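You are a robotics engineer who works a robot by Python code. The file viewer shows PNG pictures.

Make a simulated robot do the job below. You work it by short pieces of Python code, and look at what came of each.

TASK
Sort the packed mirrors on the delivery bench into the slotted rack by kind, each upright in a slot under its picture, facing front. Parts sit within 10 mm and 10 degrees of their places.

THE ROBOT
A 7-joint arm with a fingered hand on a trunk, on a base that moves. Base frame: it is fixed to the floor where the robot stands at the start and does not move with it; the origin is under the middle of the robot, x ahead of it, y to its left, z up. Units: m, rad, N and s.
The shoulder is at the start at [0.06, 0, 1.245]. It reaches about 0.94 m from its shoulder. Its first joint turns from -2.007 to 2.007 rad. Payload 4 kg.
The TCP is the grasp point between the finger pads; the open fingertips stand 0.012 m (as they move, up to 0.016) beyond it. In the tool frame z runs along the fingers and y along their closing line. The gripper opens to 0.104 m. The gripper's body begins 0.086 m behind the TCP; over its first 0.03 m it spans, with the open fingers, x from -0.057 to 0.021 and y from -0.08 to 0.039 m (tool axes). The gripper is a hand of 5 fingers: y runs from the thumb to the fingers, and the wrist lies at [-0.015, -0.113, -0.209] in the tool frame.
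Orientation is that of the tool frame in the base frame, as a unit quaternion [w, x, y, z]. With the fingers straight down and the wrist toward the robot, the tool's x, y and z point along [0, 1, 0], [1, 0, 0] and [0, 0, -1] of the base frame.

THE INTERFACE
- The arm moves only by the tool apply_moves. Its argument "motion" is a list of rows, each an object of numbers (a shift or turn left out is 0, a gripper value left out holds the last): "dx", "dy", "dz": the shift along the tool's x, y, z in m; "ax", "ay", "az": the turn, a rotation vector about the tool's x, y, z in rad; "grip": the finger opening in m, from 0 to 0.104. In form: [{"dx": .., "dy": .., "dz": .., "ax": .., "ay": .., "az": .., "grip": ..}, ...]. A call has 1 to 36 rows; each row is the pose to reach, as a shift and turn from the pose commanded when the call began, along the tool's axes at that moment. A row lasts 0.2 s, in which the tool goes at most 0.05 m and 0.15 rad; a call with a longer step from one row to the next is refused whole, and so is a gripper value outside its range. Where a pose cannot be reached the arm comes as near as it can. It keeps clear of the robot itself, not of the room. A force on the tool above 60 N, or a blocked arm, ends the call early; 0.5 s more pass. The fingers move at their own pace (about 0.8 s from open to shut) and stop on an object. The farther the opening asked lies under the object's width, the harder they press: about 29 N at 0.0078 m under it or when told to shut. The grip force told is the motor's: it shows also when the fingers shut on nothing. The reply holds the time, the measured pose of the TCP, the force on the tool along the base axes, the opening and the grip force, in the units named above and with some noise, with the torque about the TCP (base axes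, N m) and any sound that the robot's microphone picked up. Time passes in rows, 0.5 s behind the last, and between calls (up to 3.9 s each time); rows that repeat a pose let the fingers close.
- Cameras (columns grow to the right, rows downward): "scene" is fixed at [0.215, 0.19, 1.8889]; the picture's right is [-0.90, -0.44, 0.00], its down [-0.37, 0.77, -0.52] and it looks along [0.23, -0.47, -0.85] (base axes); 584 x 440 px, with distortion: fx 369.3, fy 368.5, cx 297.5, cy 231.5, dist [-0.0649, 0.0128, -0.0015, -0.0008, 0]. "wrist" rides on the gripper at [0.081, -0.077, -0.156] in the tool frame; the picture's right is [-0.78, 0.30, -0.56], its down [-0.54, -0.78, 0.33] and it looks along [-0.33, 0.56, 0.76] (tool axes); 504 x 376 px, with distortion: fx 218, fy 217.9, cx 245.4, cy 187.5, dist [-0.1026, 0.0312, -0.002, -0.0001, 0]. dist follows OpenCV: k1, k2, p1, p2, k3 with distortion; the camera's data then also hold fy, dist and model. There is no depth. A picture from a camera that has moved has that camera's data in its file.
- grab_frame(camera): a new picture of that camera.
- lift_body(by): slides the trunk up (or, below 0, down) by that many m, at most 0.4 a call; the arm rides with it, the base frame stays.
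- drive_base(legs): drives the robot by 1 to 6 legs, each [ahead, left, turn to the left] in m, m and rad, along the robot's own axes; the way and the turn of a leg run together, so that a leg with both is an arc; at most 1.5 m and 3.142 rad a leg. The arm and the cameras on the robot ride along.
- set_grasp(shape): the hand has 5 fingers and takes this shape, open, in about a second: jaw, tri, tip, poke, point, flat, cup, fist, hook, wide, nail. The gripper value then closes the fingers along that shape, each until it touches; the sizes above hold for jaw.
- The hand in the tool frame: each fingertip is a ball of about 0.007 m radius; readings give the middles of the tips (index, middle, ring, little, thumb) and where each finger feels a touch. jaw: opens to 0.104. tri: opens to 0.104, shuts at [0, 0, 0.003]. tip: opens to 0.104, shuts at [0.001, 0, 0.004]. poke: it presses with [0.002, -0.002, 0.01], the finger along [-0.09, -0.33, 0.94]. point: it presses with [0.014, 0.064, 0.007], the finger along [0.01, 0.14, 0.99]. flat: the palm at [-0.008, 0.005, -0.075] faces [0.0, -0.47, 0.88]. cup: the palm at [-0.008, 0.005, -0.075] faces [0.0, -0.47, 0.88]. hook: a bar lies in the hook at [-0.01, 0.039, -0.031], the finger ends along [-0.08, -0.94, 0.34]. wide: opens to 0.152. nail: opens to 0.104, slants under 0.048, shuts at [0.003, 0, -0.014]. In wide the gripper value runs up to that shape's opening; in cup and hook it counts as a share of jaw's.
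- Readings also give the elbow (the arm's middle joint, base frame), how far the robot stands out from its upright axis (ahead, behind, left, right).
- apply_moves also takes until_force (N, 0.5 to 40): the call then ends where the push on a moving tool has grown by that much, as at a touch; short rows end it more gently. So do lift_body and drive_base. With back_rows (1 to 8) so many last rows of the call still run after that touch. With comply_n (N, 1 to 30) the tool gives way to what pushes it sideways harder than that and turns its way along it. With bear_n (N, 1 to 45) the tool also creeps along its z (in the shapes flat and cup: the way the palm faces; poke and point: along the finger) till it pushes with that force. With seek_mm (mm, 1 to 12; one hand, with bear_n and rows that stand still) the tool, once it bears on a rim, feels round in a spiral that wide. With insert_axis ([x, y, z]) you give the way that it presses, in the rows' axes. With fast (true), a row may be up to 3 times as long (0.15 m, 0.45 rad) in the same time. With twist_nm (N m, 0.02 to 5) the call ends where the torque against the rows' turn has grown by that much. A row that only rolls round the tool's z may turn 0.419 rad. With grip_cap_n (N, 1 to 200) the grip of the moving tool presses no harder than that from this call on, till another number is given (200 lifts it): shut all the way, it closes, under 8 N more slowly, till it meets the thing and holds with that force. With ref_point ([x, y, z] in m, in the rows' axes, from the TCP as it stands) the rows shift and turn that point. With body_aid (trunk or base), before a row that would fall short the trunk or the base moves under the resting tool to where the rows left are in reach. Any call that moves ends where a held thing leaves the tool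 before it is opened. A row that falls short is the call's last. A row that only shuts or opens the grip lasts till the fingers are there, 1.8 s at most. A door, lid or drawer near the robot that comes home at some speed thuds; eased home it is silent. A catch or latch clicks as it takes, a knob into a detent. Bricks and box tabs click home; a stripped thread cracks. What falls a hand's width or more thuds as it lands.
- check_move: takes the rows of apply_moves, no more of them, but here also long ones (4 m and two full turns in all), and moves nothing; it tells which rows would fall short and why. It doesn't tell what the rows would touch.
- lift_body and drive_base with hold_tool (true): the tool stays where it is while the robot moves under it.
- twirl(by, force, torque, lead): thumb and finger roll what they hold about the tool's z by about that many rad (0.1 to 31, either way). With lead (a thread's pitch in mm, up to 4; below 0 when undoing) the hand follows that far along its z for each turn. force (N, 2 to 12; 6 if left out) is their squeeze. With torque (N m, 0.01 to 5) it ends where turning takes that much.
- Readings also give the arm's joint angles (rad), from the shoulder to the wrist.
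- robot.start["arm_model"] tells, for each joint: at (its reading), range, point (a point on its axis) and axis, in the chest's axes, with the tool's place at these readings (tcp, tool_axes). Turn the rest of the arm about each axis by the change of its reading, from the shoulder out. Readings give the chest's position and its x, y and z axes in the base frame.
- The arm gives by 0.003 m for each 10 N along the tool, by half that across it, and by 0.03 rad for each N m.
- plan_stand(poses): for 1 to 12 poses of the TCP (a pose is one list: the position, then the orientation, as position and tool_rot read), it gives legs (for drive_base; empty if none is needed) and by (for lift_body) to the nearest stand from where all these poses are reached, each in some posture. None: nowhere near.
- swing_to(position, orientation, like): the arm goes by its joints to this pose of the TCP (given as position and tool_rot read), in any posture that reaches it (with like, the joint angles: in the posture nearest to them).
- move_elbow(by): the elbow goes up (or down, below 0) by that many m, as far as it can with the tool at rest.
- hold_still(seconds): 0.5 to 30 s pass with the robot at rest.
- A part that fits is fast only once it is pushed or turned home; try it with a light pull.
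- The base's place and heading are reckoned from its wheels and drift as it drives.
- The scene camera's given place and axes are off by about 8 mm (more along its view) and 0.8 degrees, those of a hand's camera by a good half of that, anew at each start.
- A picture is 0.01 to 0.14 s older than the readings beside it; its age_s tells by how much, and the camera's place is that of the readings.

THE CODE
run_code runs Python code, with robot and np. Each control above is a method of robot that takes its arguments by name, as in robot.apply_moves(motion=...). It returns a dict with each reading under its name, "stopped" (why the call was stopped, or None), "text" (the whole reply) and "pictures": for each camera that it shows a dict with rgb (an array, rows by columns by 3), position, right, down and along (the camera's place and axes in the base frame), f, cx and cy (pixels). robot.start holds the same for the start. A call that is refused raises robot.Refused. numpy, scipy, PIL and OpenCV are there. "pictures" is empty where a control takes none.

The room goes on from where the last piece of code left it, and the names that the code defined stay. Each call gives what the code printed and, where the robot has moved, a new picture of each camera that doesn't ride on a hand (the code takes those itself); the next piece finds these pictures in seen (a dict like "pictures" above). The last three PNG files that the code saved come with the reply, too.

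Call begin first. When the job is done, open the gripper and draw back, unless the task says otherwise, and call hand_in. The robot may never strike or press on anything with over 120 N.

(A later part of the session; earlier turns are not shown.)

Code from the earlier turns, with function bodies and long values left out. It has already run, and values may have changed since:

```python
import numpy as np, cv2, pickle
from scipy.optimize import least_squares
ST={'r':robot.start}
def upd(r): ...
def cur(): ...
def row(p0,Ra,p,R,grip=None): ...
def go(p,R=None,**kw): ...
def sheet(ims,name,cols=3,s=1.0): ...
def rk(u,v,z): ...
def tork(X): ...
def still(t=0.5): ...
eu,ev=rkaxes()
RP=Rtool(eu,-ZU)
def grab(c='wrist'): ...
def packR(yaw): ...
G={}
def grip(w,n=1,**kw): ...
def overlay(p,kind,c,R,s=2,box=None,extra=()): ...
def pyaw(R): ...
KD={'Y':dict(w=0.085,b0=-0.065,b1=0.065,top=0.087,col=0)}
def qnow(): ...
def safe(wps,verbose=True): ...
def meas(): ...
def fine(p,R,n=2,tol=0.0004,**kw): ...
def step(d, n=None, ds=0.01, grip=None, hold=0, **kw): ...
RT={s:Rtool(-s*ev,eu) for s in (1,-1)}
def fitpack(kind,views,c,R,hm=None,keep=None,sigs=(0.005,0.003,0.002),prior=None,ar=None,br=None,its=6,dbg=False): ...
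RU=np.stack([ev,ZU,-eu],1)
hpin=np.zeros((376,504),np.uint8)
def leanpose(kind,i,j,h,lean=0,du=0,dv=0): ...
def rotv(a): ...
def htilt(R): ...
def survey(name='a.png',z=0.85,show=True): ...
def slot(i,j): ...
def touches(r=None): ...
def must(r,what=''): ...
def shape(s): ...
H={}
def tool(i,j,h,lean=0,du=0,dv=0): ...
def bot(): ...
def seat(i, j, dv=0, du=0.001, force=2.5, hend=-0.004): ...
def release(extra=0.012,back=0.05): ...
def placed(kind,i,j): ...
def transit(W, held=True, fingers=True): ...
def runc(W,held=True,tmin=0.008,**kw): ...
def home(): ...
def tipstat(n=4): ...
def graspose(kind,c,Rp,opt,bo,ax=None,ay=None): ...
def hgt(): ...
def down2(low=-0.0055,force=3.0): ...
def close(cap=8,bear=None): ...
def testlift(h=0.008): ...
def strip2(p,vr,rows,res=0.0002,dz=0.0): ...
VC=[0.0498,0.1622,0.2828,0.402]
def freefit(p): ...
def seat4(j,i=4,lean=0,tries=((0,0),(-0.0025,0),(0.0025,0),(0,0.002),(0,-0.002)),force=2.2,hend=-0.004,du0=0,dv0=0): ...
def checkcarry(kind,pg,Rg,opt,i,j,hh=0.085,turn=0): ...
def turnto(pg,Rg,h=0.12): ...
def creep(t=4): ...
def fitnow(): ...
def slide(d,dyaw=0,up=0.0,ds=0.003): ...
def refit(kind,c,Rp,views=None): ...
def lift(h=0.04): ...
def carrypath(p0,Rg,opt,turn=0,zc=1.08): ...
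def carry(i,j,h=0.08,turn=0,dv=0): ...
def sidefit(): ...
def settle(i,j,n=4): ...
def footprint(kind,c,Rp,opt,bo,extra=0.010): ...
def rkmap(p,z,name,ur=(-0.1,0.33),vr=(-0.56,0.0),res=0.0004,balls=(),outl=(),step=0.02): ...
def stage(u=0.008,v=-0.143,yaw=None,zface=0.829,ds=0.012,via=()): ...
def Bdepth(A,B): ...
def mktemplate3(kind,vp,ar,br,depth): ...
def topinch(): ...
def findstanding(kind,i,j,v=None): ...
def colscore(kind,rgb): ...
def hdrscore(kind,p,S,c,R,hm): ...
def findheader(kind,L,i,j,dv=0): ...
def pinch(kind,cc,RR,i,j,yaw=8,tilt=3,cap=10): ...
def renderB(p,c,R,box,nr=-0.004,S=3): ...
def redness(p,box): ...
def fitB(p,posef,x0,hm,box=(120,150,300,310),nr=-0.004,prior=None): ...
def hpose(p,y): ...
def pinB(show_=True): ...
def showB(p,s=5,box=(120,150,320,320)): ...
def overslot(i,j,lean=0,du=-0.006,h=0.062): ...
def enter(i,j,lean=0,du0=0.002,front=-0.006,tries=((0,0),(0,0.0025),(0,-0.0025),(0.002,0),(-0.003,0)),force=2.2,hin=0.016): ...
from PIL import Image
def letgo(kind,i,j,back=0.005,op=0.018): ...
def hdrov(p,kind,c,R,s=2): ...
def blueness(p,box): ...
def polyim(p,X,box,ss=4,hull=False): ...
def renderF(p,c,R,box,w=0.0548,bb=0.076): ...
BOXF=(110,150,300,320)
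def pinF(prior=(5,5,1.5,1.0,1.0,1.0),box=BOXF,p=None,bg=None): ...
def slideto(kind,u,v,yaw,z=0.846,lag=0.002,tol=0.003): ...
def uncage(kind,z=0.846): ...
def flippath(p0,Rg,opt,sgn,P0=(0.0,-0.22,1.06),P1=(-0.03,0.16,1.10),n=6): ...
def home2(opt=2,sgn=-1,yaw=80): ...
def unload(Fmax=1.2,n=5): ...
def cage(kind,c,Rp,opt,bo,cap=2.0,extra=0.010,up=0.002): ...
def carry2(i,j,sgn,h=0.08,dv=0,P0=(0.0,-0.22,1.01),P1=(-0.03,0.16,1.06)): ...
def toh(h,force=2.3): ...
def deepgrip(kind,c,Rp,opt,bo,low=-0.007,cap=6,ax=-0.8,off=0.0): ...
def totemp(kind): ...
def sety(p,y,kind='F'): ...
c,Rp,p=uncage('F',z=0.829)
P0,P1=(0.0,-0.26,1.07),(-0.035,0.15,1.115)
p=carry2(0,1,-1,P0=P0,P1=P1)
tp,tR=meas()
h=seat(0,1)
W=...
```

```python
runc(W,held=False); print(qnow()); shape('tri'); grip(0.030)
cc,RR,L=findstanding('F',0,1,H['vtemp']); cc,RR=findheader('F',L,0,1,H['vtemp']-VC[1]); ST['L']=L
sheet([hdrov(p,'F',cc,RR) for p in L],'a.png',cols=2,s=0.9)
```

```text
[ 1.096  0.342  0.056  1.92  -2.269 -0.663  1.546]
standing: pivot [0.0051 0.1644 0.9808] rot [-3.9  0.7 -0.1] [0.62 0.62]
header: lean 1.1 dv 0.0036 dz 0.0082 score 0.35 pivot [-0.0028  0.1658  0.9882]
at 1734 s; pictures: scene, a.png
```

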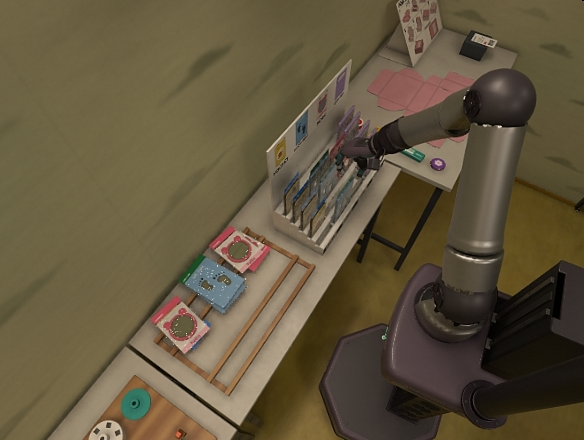

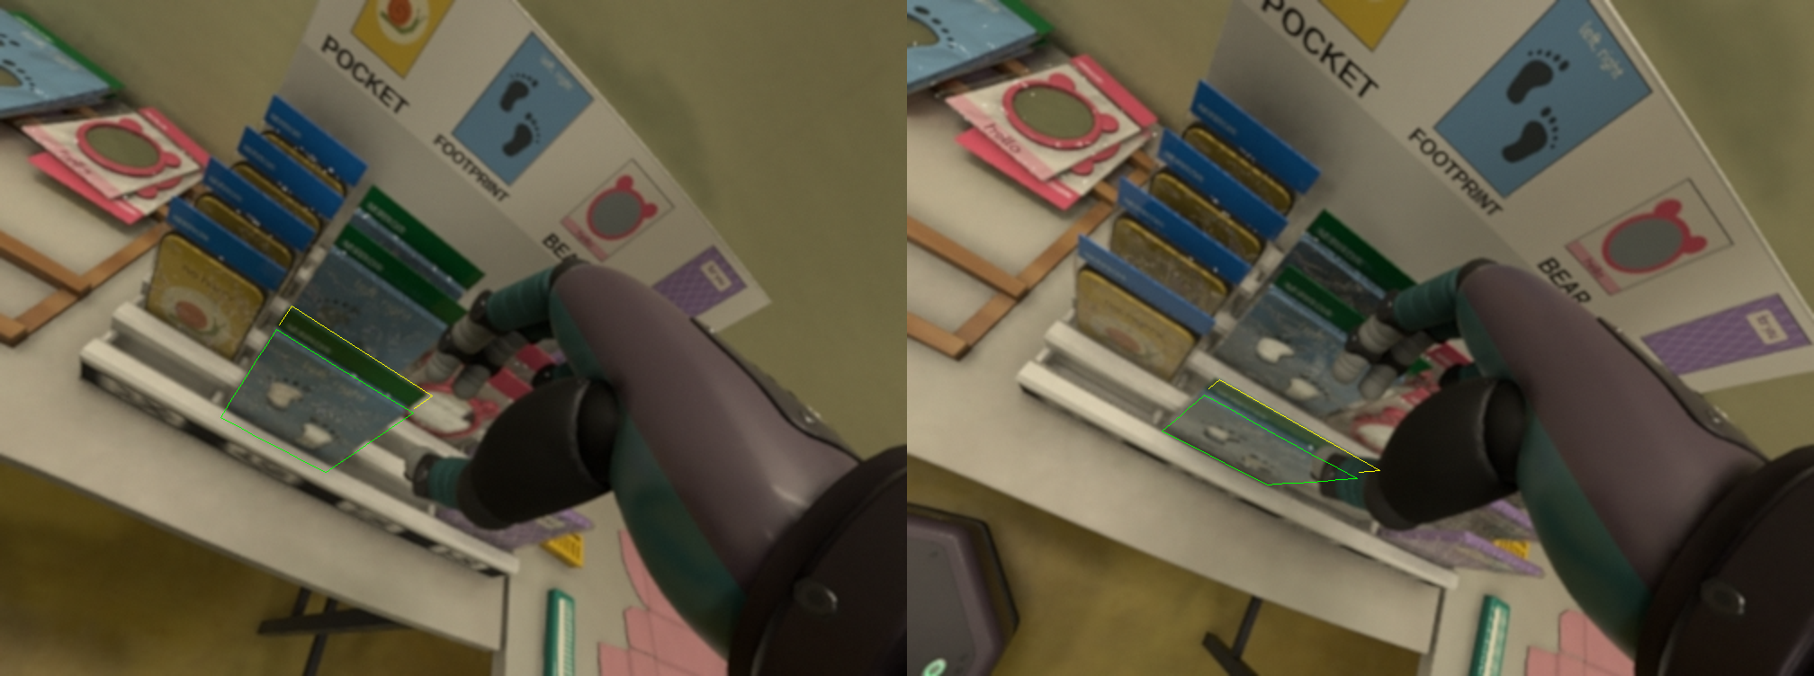

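```python
cc,RR=leanpose('F',0,1,0,0.3,0,0.0028); grip(0.024)
pinch('F',cc,RR,0,1); p=pinF()
```

```text
pinched 0.0003 9.6 [-0.03, 0.05, 0.05] touch: [[0.0092, 0.001, 0.004], [-0.0081, -0.0004, 0.0022], -, -, [0.0, -0.0024, 0.0028]]
piv [-0.0009  0.0005  0.0051]
out [-0.05, -0.08, -0.92] touch: [[0.0087, 0.0005, 0.0041], [-0.0087, 0.0001, 0.0025], -, -, [-0.0009, -0.0022, 0.0028]]
pinF [-1.9  6.5  0.5  1.4  0.4 -0.5] 4714 levels -0.008 -0.105 bottom [-0.0042  0.1643  0.873 ]
## transit (W, held=True, fingers=True)
at 1747 s; pictures: scene, a.png
```

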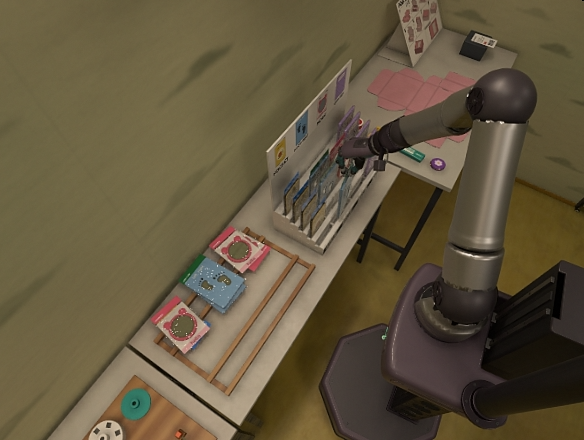

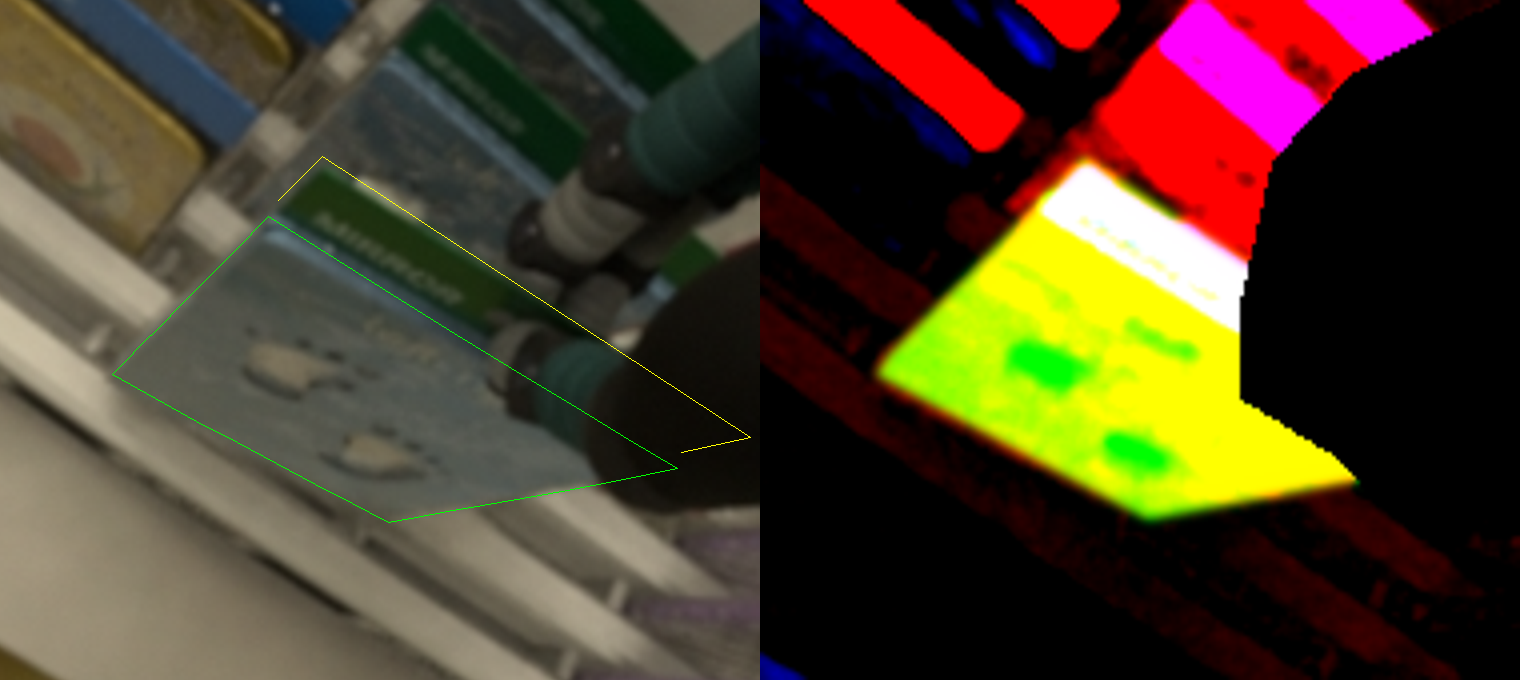

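```python
T=tool(0,1,0.10,6.5,-0.03); runc([(cur()[0]+[0,0,0.04]-eu*0.01,cur()[1]),T],ds=0.015,da=0.04); still(1.0); p=pinF(); print(htilt(cur()[1]))
```

```text
pinF [-3.3  2.3  0.6  1.8  1.7  0. ] 6053 levels -0.004 -0.107 bottom [-0.0324  0.1633  0.9139]
11.726550947568201
at 1750 s; pictures: scene, a.png
```

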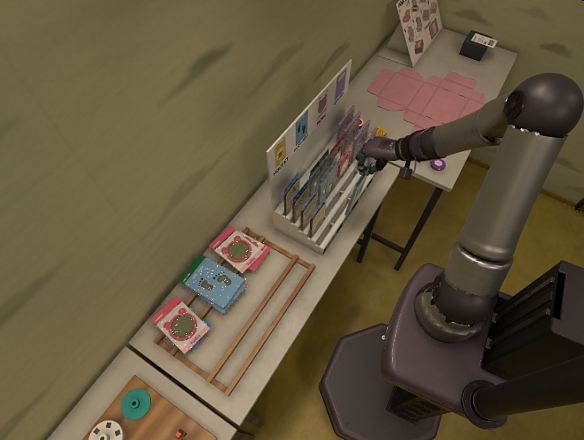

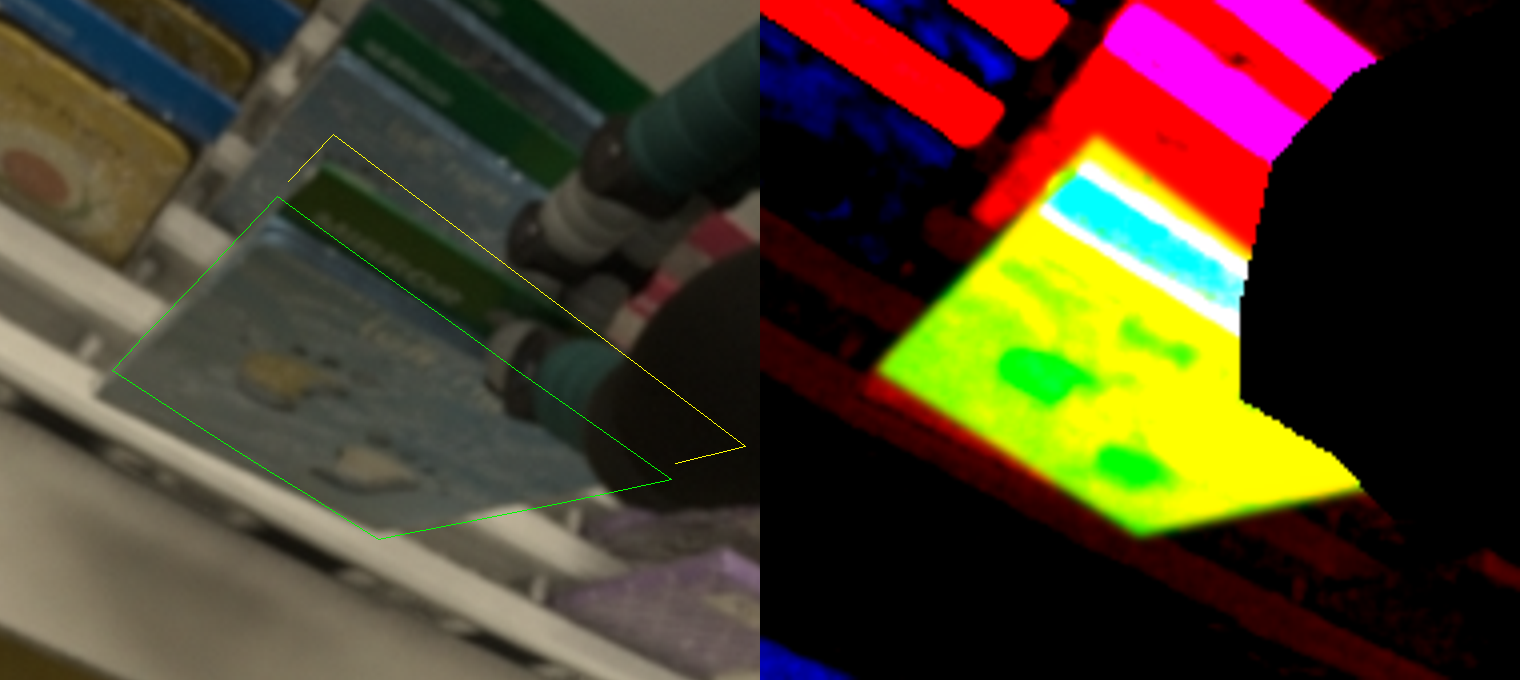

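```python
tp,tR=cur(); runc([(tp+ev*0.135-eu*0.01,tR)],ds=0.02); still(1.0); p=pinF(); print(htilt(cur()[1]))
```

```text
pinF [-4.1  7.5 -0.3  0.8 -0.2  0.2] 2278 levels 0.023 -0.113 bottom [-0.0456  0.2967  0.9105]
11.705859338812061
at 1753 s; pictures: scene, a.png
```

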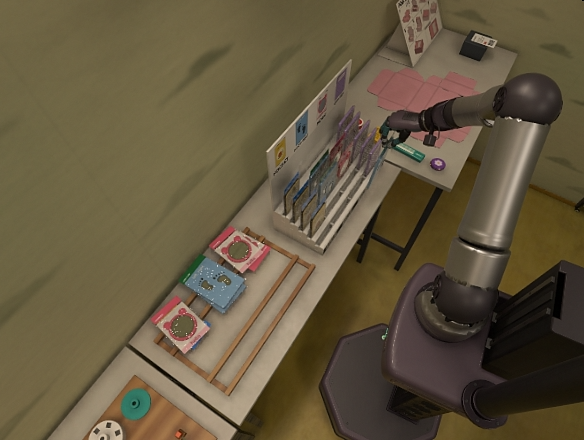

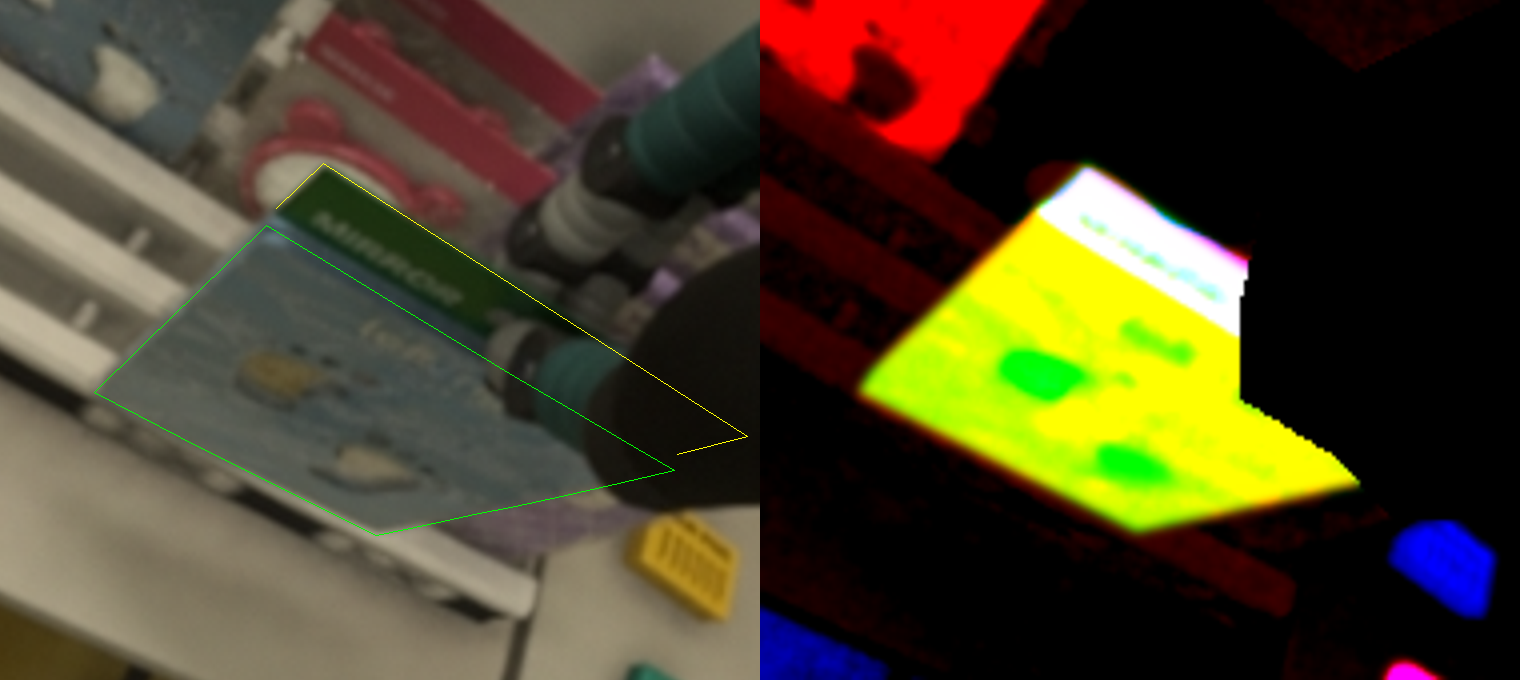

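```python
LEAN=4.6
T=tool(4,1,0.062,LEAN,0); must(go(cur()[0],T[1],da=0.03)); still(1.0); p=pinF(); print(htilt(cur()[1]))
def knuckle():
    tp,tR=meas(); return max(tork(tp+tR@[x,0.047,-0.031])[0] for x in (0.009,-0.009))
T=tool(4,1,0.062,LEAN,0); print(htilt(T[1]),tork(T[0]+T[1]@[0,0.047,-0.031]))
T,dz=overslot(4,1,lean=LEAN,du=-0.001); print(dz,bot()-slot(4,1),knuckle(),qnow()); p=grab()
sety(p,np.zeros(6)) if False else None
cc,RR=p['tp']+p['tR']@H['HC'],p['tR']@H['HR']; hdrov(p,'F',cc,RR,4).crop([4*b for b in (70,120,320,350)]).save('b.png')
```

```text
pinF [-4.7 10.  -1.5  0.9 -0.1  0.3] 2205 levels 0.018 -0.114 bottom [-0.0495  0.2954  0.9126]
11.270907471557122
11.891563783381894 [0.1535 0.1621 1.1588]
0.1124999999999996 [ 0.0034 -0.0015  0.1728] 0.15627797802538496 [ 0.906  0.431  0.12   1.581 -2.276 -0.571  1.836]
at 1759 s; pictures: scene, a.png, b.png
```

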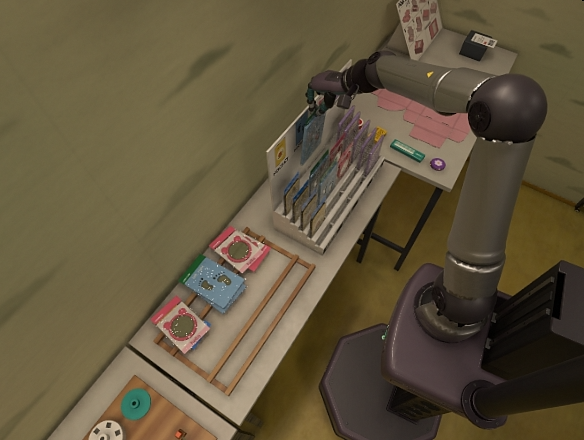

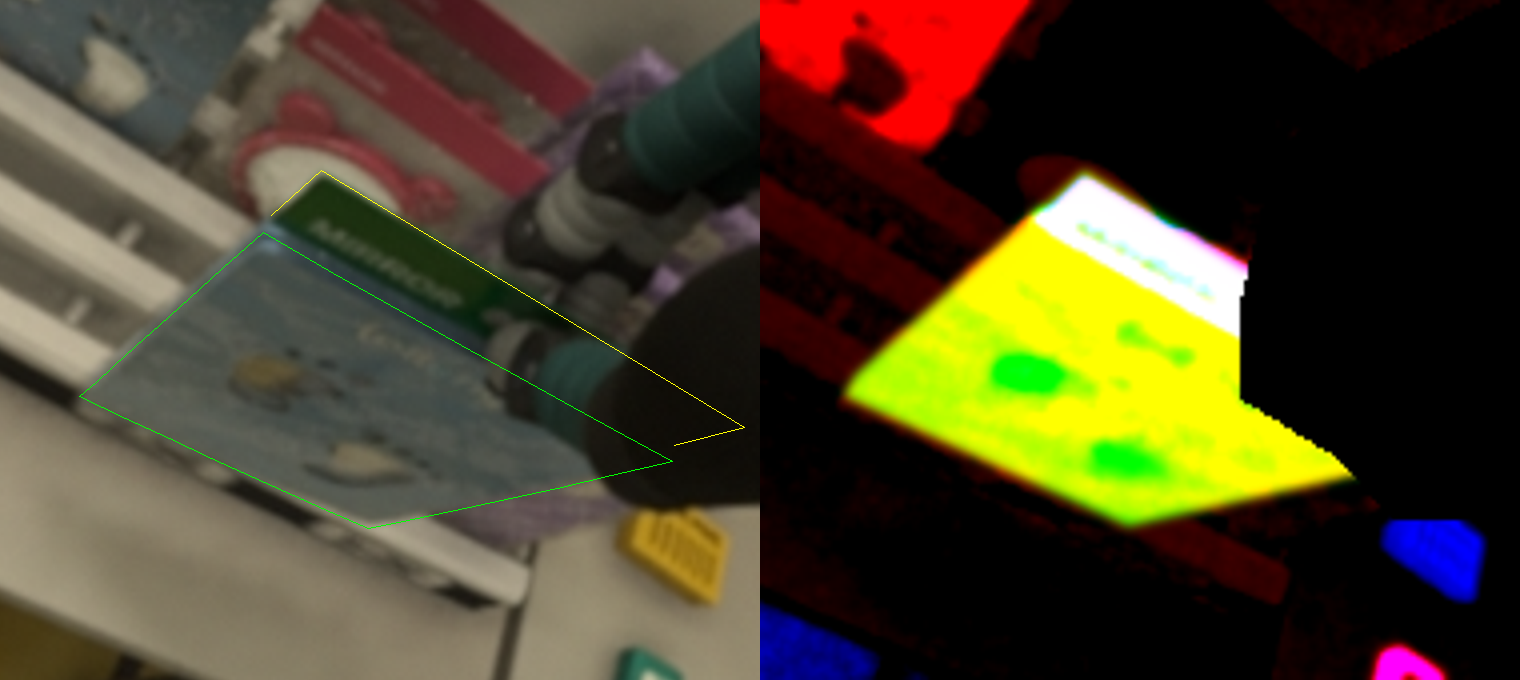

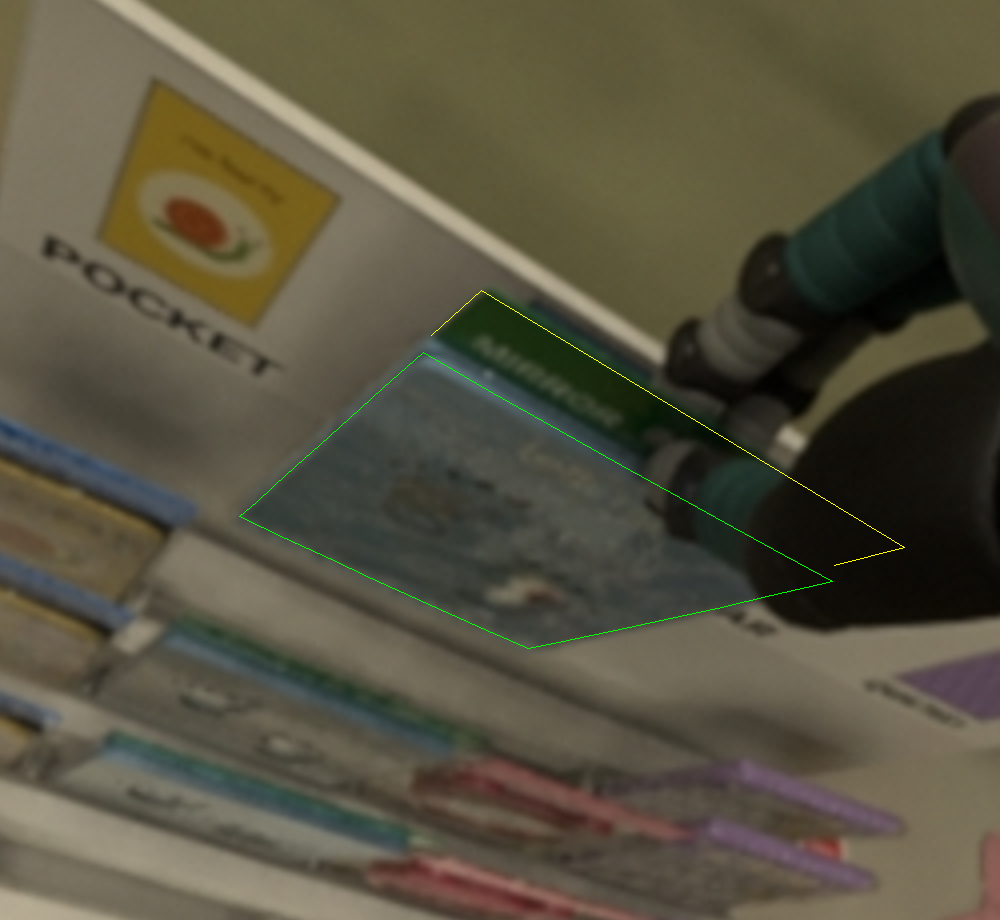

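```python
p=pinF(); T=tool(4,1,0.165,LEAN,-0.001); fine(*T); still(0.7); p=pinF(); print(knuckle(),htilt(cur()[1]))
```

```text
pinF [-6.2  9.2 -2.2  0.7  0.8 -0.9] 2020 levels 0.003 -0.103 bottom [0.1285 0.1583 1.0594]
pinF [-7.1  8.9 -2.5  0.4  1.2 -0.6] 2506 levels 0.002 -0.103 bottom [0.1274 0.1622 1.0491]
0.15223130623547548 13.452600002721615
at 1761 s; pictures: scene, a.png
```

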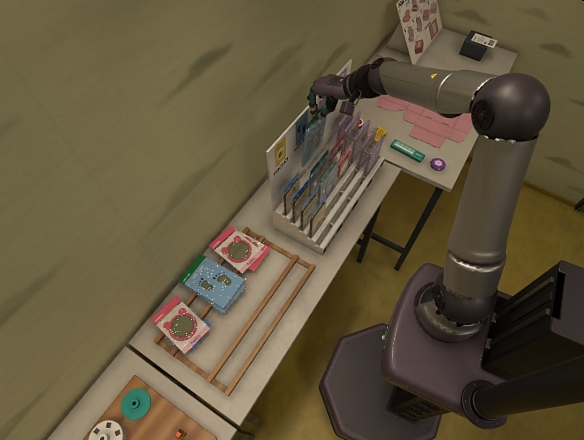

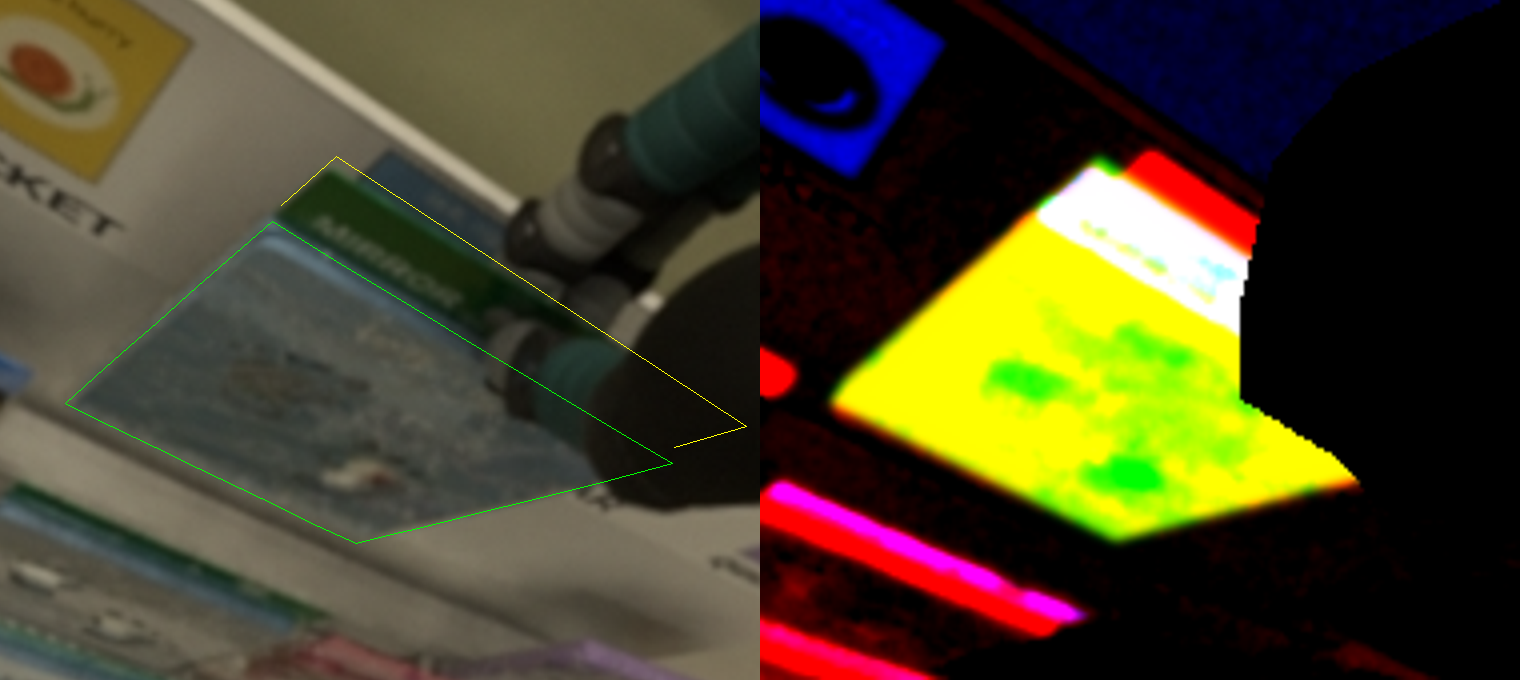

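```python
def pinF(prior=(5,5,1.5,0.7,0.7,0.7),box=BOXF,p=None,y0=None):
    if p is None: p=grab()
    S,Gn=blueness(p,box); m=(hpin[box[1]:box[3],box[0]:box[2]]==0); prior=np.array(prior)
    y0=np.array(ST.get('y',np.zeros(6)) if y0 is None else y0,float)
    s0,h0=renderF(p,*hpose(p,y0),box); near=cv2.dilate(np.uint8(s0>0.5),np.ones((17,17)))>0
    mh=cv2.dilate(np.uint8(h0>0.5),np.ones((13,13)))>0; mb=m&near&~mh
    inn=np.median(S[(s0>0.99)&(h0<0.01)&m]); out=np.median(S[(s0<0.01)&mb]); T=np.clip((S-out)/(inn-out)*1.25,0,1); TG=np.clip((Gn-0.08)/0.12,0,1)
    def f(x):
        s,h=renderF(p,*hpose(p,x),box); return np.r_[((s-T)*mb).ravel(),((h-TG)*m*mh).ravel(),x/prior*2]
    J=lambda x:np.stack([(f(x+e)-f(x-e))/0.6 for e in np.eye(6)*0.3],1)
    s=least_squares(f,y0,J,max_nfev=15); y=s.x; ST['y']=y; cc,RR=hpose(p,y)
    H['HC'],H['HR']=p['tR'].T@(cc-p['tp']),p['tR'].T@RR; print('pinF',y.round(1),round(2*s.cost),'bottom',tork(cc+RR@[0,KD['F']['b0'],-0.00425]),'vs upright',np.degrees(cv2.Rodrigues(RU.T@RR)[0].ravel()).round(1))
    a=hdrov(p,'F',cc,RR,4).crop([4*b for b in box]); s_,h_=renderF(p,cc,RR,box)
    b=Image.fromarray(np.uint8(255*np.stack([T*mb,s_*m,TG*m*mh],-1))).resize(a.size); sheet([a,b],'a.png',cols=2); return p
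p=pinF(y0=[-6.5,9,-2.2,0.4,0,0])
```

```text
pinF [-6.9  9.3 -2.6  0.8 -0.2 -0.2] 429 bottom [0.1266 0.1617 1.0485] vs upright [ 4.  -0.  -0.7]
at 1761 s; pictures: a.png
```

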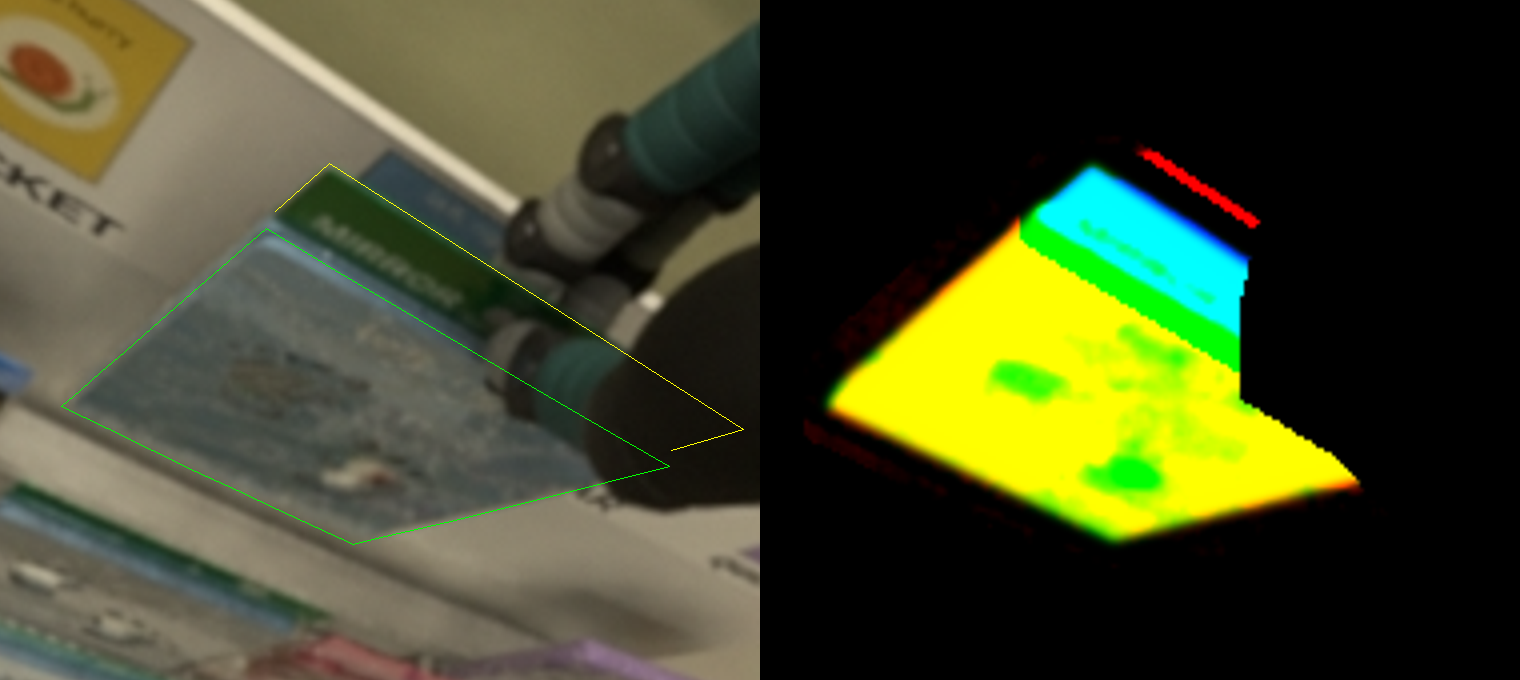

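```python
def botto(i,j,du,dv,h,ds=0.006,force=3,n=2):
    for k in range(n):
        e=slot(i,j)+[du,dv,h]-bot()
        if k and np.linalg.norm(e)<0.0006: break
        r=step(eu*e[0]+ev*e[1]+[0,0,e[2]],ds=ds,until_force=force)
        if r['stopped']: print('stopped on the way',bot()-slot(i,j),r['contact_force'],touches(r)); return False
        still(0.5)
    return True
def enter4(i,j,tries=((0,0),(0.002,0),(-0.002,0),(0,0.002),(0,-0.002),(0.004,0),(-0.004,0)),force=2.0,du0=0.0):
    for du,dv in tries:
        botto(i,j,du0+du,dv,0.037); b0=bot()-slot(i,j)
        r=step([0,0,0.021-b0[2]],ds=0.0012,until_force=force); b=bot()-slot(i,j); F=np.array(still(0.7)['mean force']); print('try',du,dv,b0,'->',b,'stopped' if r['stopped'] else 'free',F)
        if b[2]<0.0245 and F[2]<0.3: return b[2]
        step([0,0,0.038-b[2]],n=3)
    raise RuntimeError('not in')
botto(4,1,-0.001,0,0.11,ds=0.008); p=pinF(); print(knuckle())
botto(4,1,-0.0005,0,0.05,ds=0.008); print(knuckle(),touches()); p=grab(); hdrov(p,'F',p['tp']+p['tR']@H['HC'],p['tR']@H['HR'],4).crop([4*b for b in (70,120,320,350)]).save('b.png')
```

```text
pinF [-2.4  5.4 -0.9  0.4 -0.5  0.1] 785 bottom [0.1404 0.1679 0.9968] vs upright [ 8.4 -4.2  0.9]
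0.1538554377603781
0.13938789974694238 touch: [[0.0076, -0.0006, 0.0028], [-0.0101, 0.0, 0.0029], -, -, [-0.0004, -0.0013, 0.0042]]
at 1770 s; pictures: scene, a.png, b.png
```

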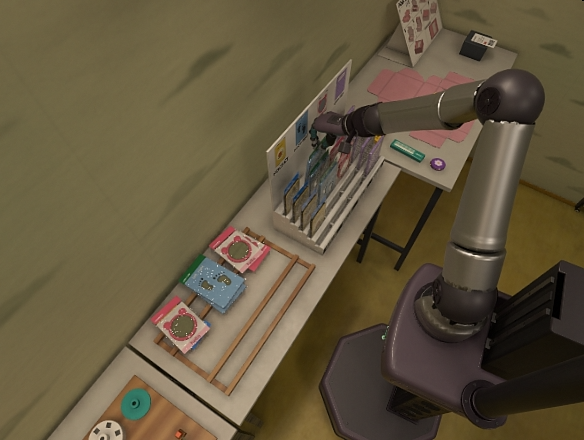

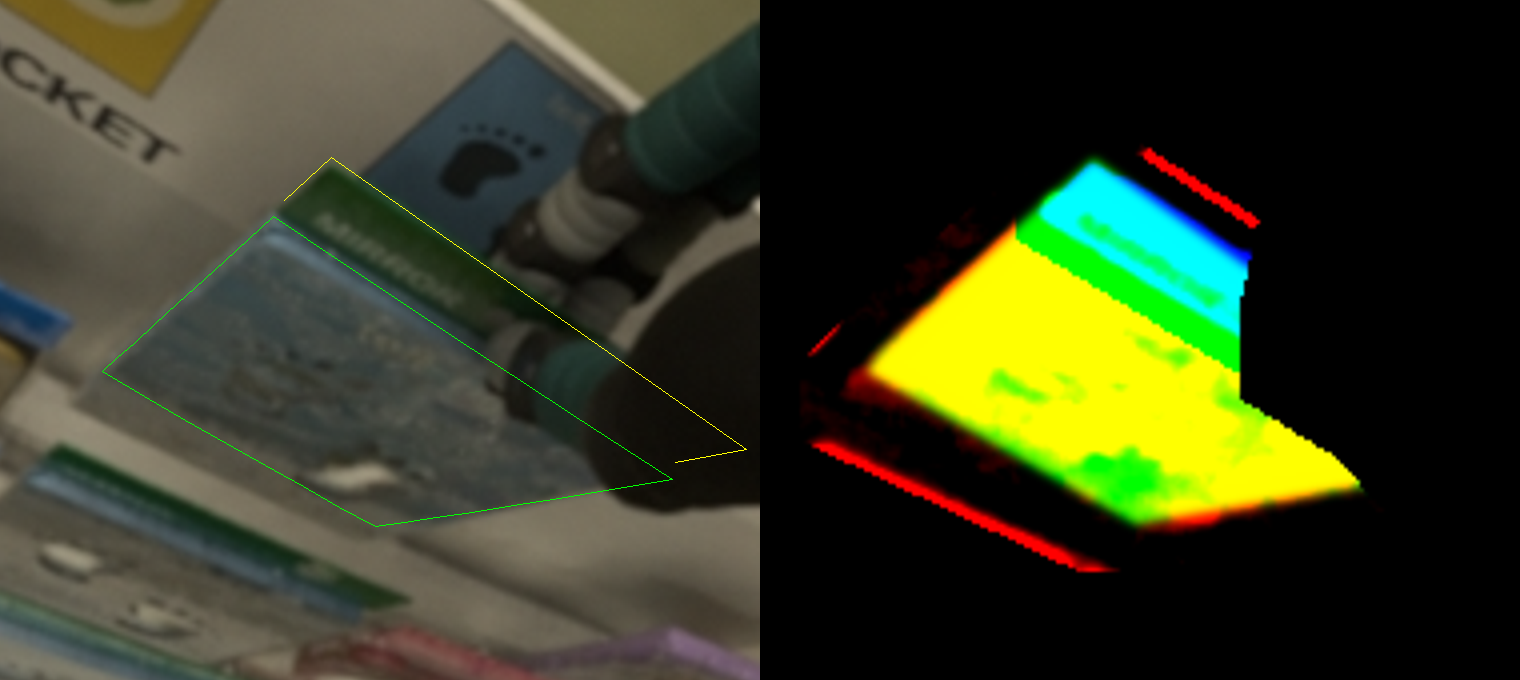

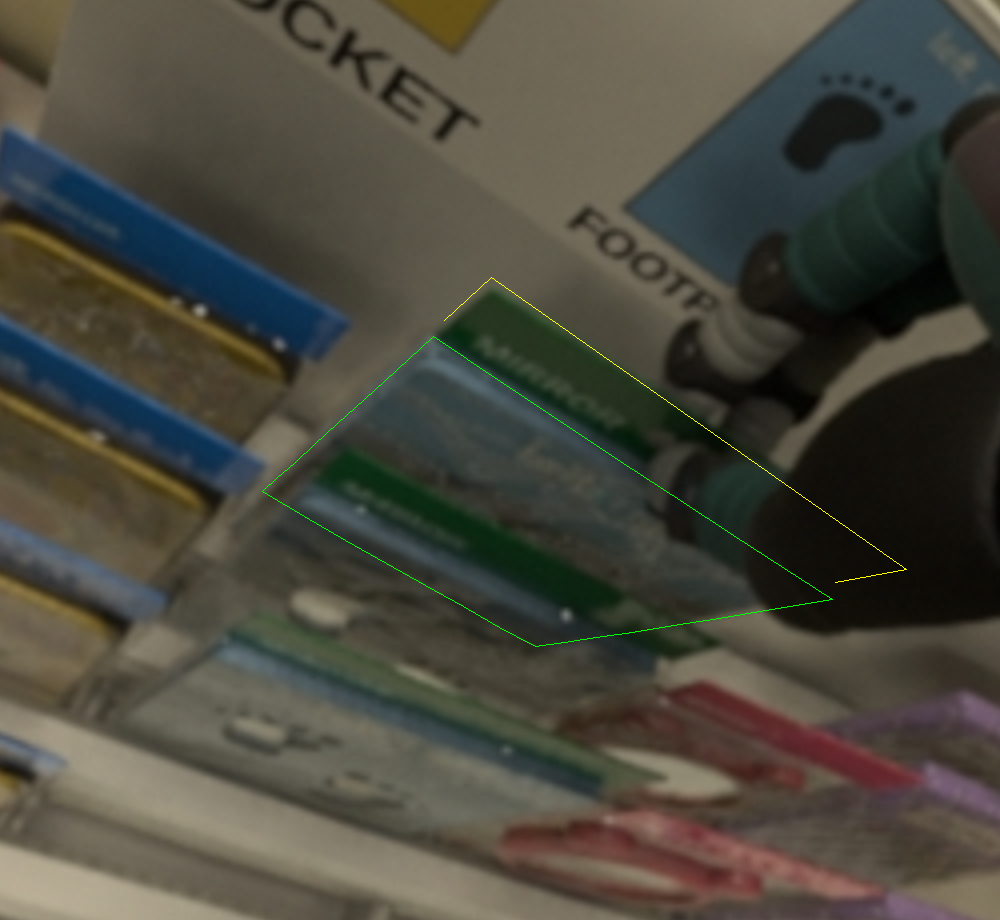

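```python
sety(p,[-6.8,9.2,-2.4,0.8,-0.2,-0.2]); print(bot()-slot(4,1))
botto(4,1,0,0,0.046); print(knuckle())
h=enter4(4,1); print(h,knuckle())
```

```text
[-0.0149 -0.0051  0.0492]
0.1544796217250491
try 0 0 [0.0002 0.0007 0.0356] -> [0.0002 0.0001 0.0335] stopped [-0.18  0.19  0.15]
try 0.002 0 [0.0011 0.0003 0.0379] -> [ 0.0019 -0.0006  0.0203] free [ 0.1  -0.23 -1.03]
0.020345544580701036 0.1554323048081363
at 1785 s; pictures: scene
```

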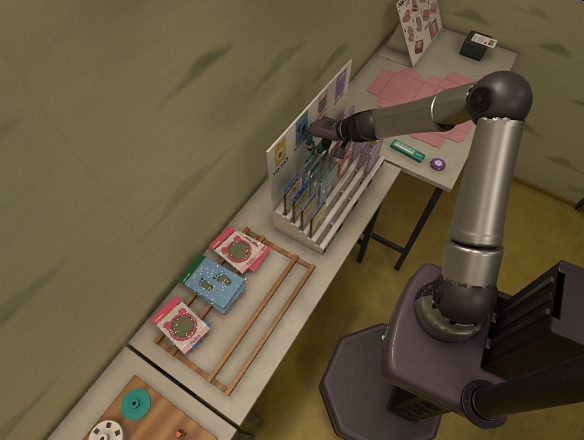

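```python
r=step([0,0,-0.024],ds=0.0012,until_force=2.3); print(r['stopped'],bot()-slot(4,1)); r=still(1.0); print(r['mean force'],touches(r),knuckle())
def pivot():
    tp,tR=meas(); return tork(tp+tR@ST['piv'])
print(pivot(),htilt(cur()[1]))
```

```text
stopped in row 21: the force on the tool changed by as much as was asked; the commanded pose now lies on the row's line, as far along as the tool got [ 0.002  -0.001  -0.0019]
[-0.09, -0.22, 0.43] touch: [[0.0092, -0.0007, 0.0034], [-0.0082, 0.0005, 0.0008], -, -, [0.0, -0.0031, 0.0034]] 0.15549374205203026
[0.1186 0.1625 1.0495] 13.797952443454212
at 1791 s; pictures: scene
```

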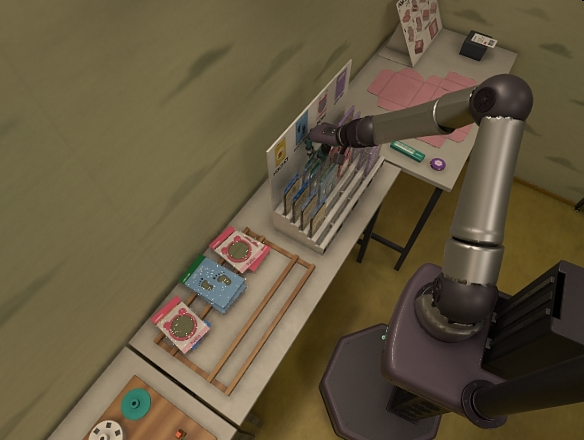

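```python
def rollto(theta,u,dz=0.0,n=10,force=3.5):
    tp,tR=cur(); P0=tp+tR@ST['piv']; mp=pivot(); d=eu*(u-mp[0])+[0,0,dz]; a=theta-htilt(tR); rows=[]
    for k in range(1,n+1):
        t=k/n; R=rotv(a*t)@tR; rows.append(row(tp,tR,P0+d*t-R@ST['piv'],R))
    r=upd(robot.apply_moves(motion=rows,until_force=force)); r2=still(0.7)
    print('roll',r['stopped'],'pivot',pivot(),'tilt',round(htilt(meas()[1]),1),'knuckle',round(knuckle(),4),r2['mean force'],touches(r2)); return r
grip(0.0,1,grip_cap_n=6)
rollto(21,0.1235,0.0005); rollto(27,0.129,0.0003)
p=grab(); Image.fromarray(p['rgb']).resize((1008,752),Image.LANCZOS).save('a.png')
```

```text
roll None pivot [0.1242 0.1636 1.0545] tilt 20.9 knuckle 0.1551 [-0.49, 0.41, 0.71] touch: [[0.0081, -0.0007, 0.0019], [-0.0095, 0.001, 0.0016], -, -, [0.0001, -0.0031, 0.0051]]
roll None pivot [0.1291 0.1635 1.052 ] tilt 26.9 knuckle 0.1546 [-0.34, 0.51, 2.1] touch: [[0.009, 0.001, 0.0007], [-0.0106, 0.0006, -0.0001], -, -, [-0.0009, -0.003, 0.0047]]
at 1798 s; pictures: scene, a.png
```

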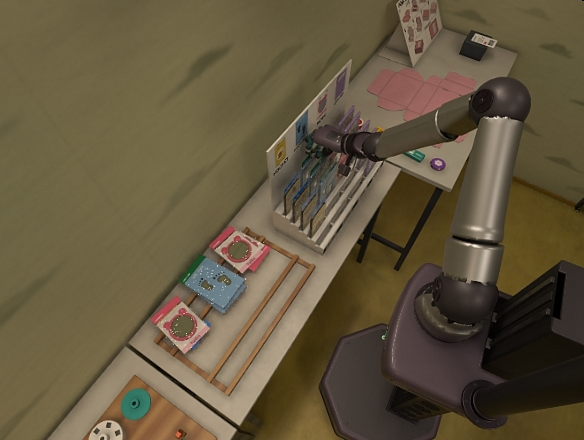

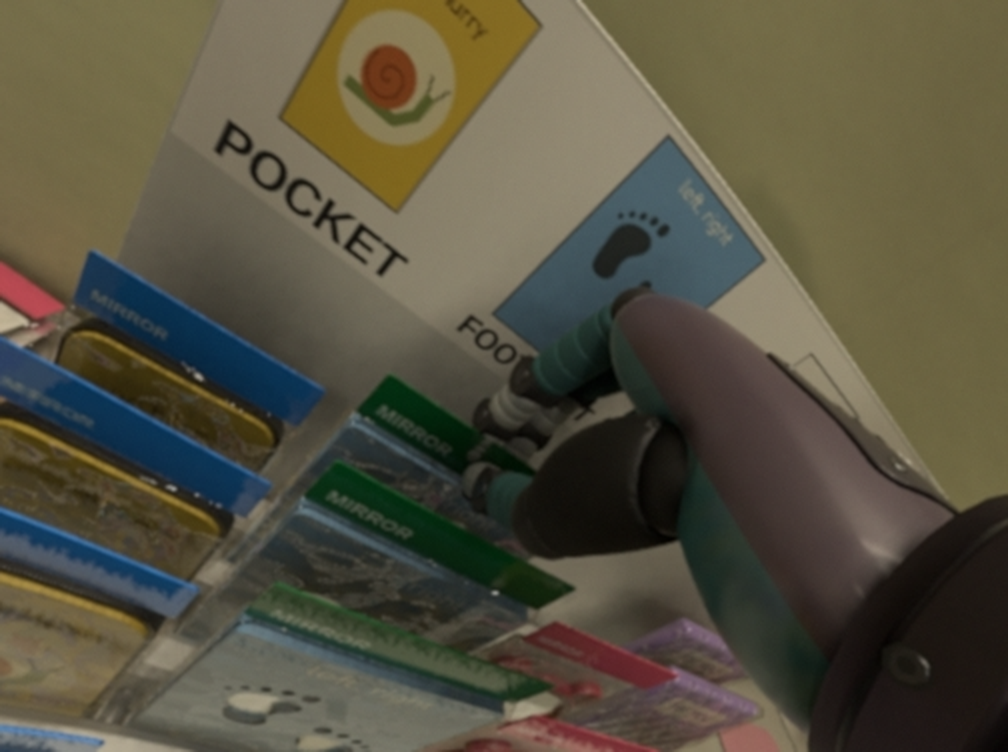

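```python
def letgo4(kind,i,j,op=0.011):
    grip(op); r=still(0.5); print('open',r['width'],r['mean force'],touches(r))
    must(step([0,0,0.028],ds=0.004,until_force=3),'up'); placed(kind,i,j); p=grab()
    must(step(-eu*0.04+[0,0,0.025],ds=0.01,until_force=4)); return p
p=letgo4('F',4,1); Image.fromarray(p['rgb']).resize((1008,752),Image.LANCZOS).save('a.png')
home(); shape('wide'); V=survey()
r=fitpack('B',V,*G['B3'],prior=[.004,.004,.0005,.002,.002,.05]); print('B3',tork(r[0]),pyaw(r[1]),r[2]); G['B3']=(np.r_[r[0][:2],0.8375],packR(pyaw(r[1])))
rkmap(V[1],0.829,'b.png',ur=(0.08,0.33),vr=(-0.54,-0.3),res=0.0003,balls=footprint('B',*G['B3'],1,0),outl=[('B',*G['B3'])])
```

```text
open 0.0113 [0.04, 0.08, 0.04] no touch
home q [ 0.656  0.473  0.609  2.065 -2.484 -0.611  1.278]
q [-0.728  1.033 -0.658  1.176 -2.498 -1.059  1.869]
B3 [ 0.2002 -0.4415  0.8368] -15.078757256603561 [0.53 0.69 0.76]
at 1816 s; pictures: scene, a.png, b.png
```

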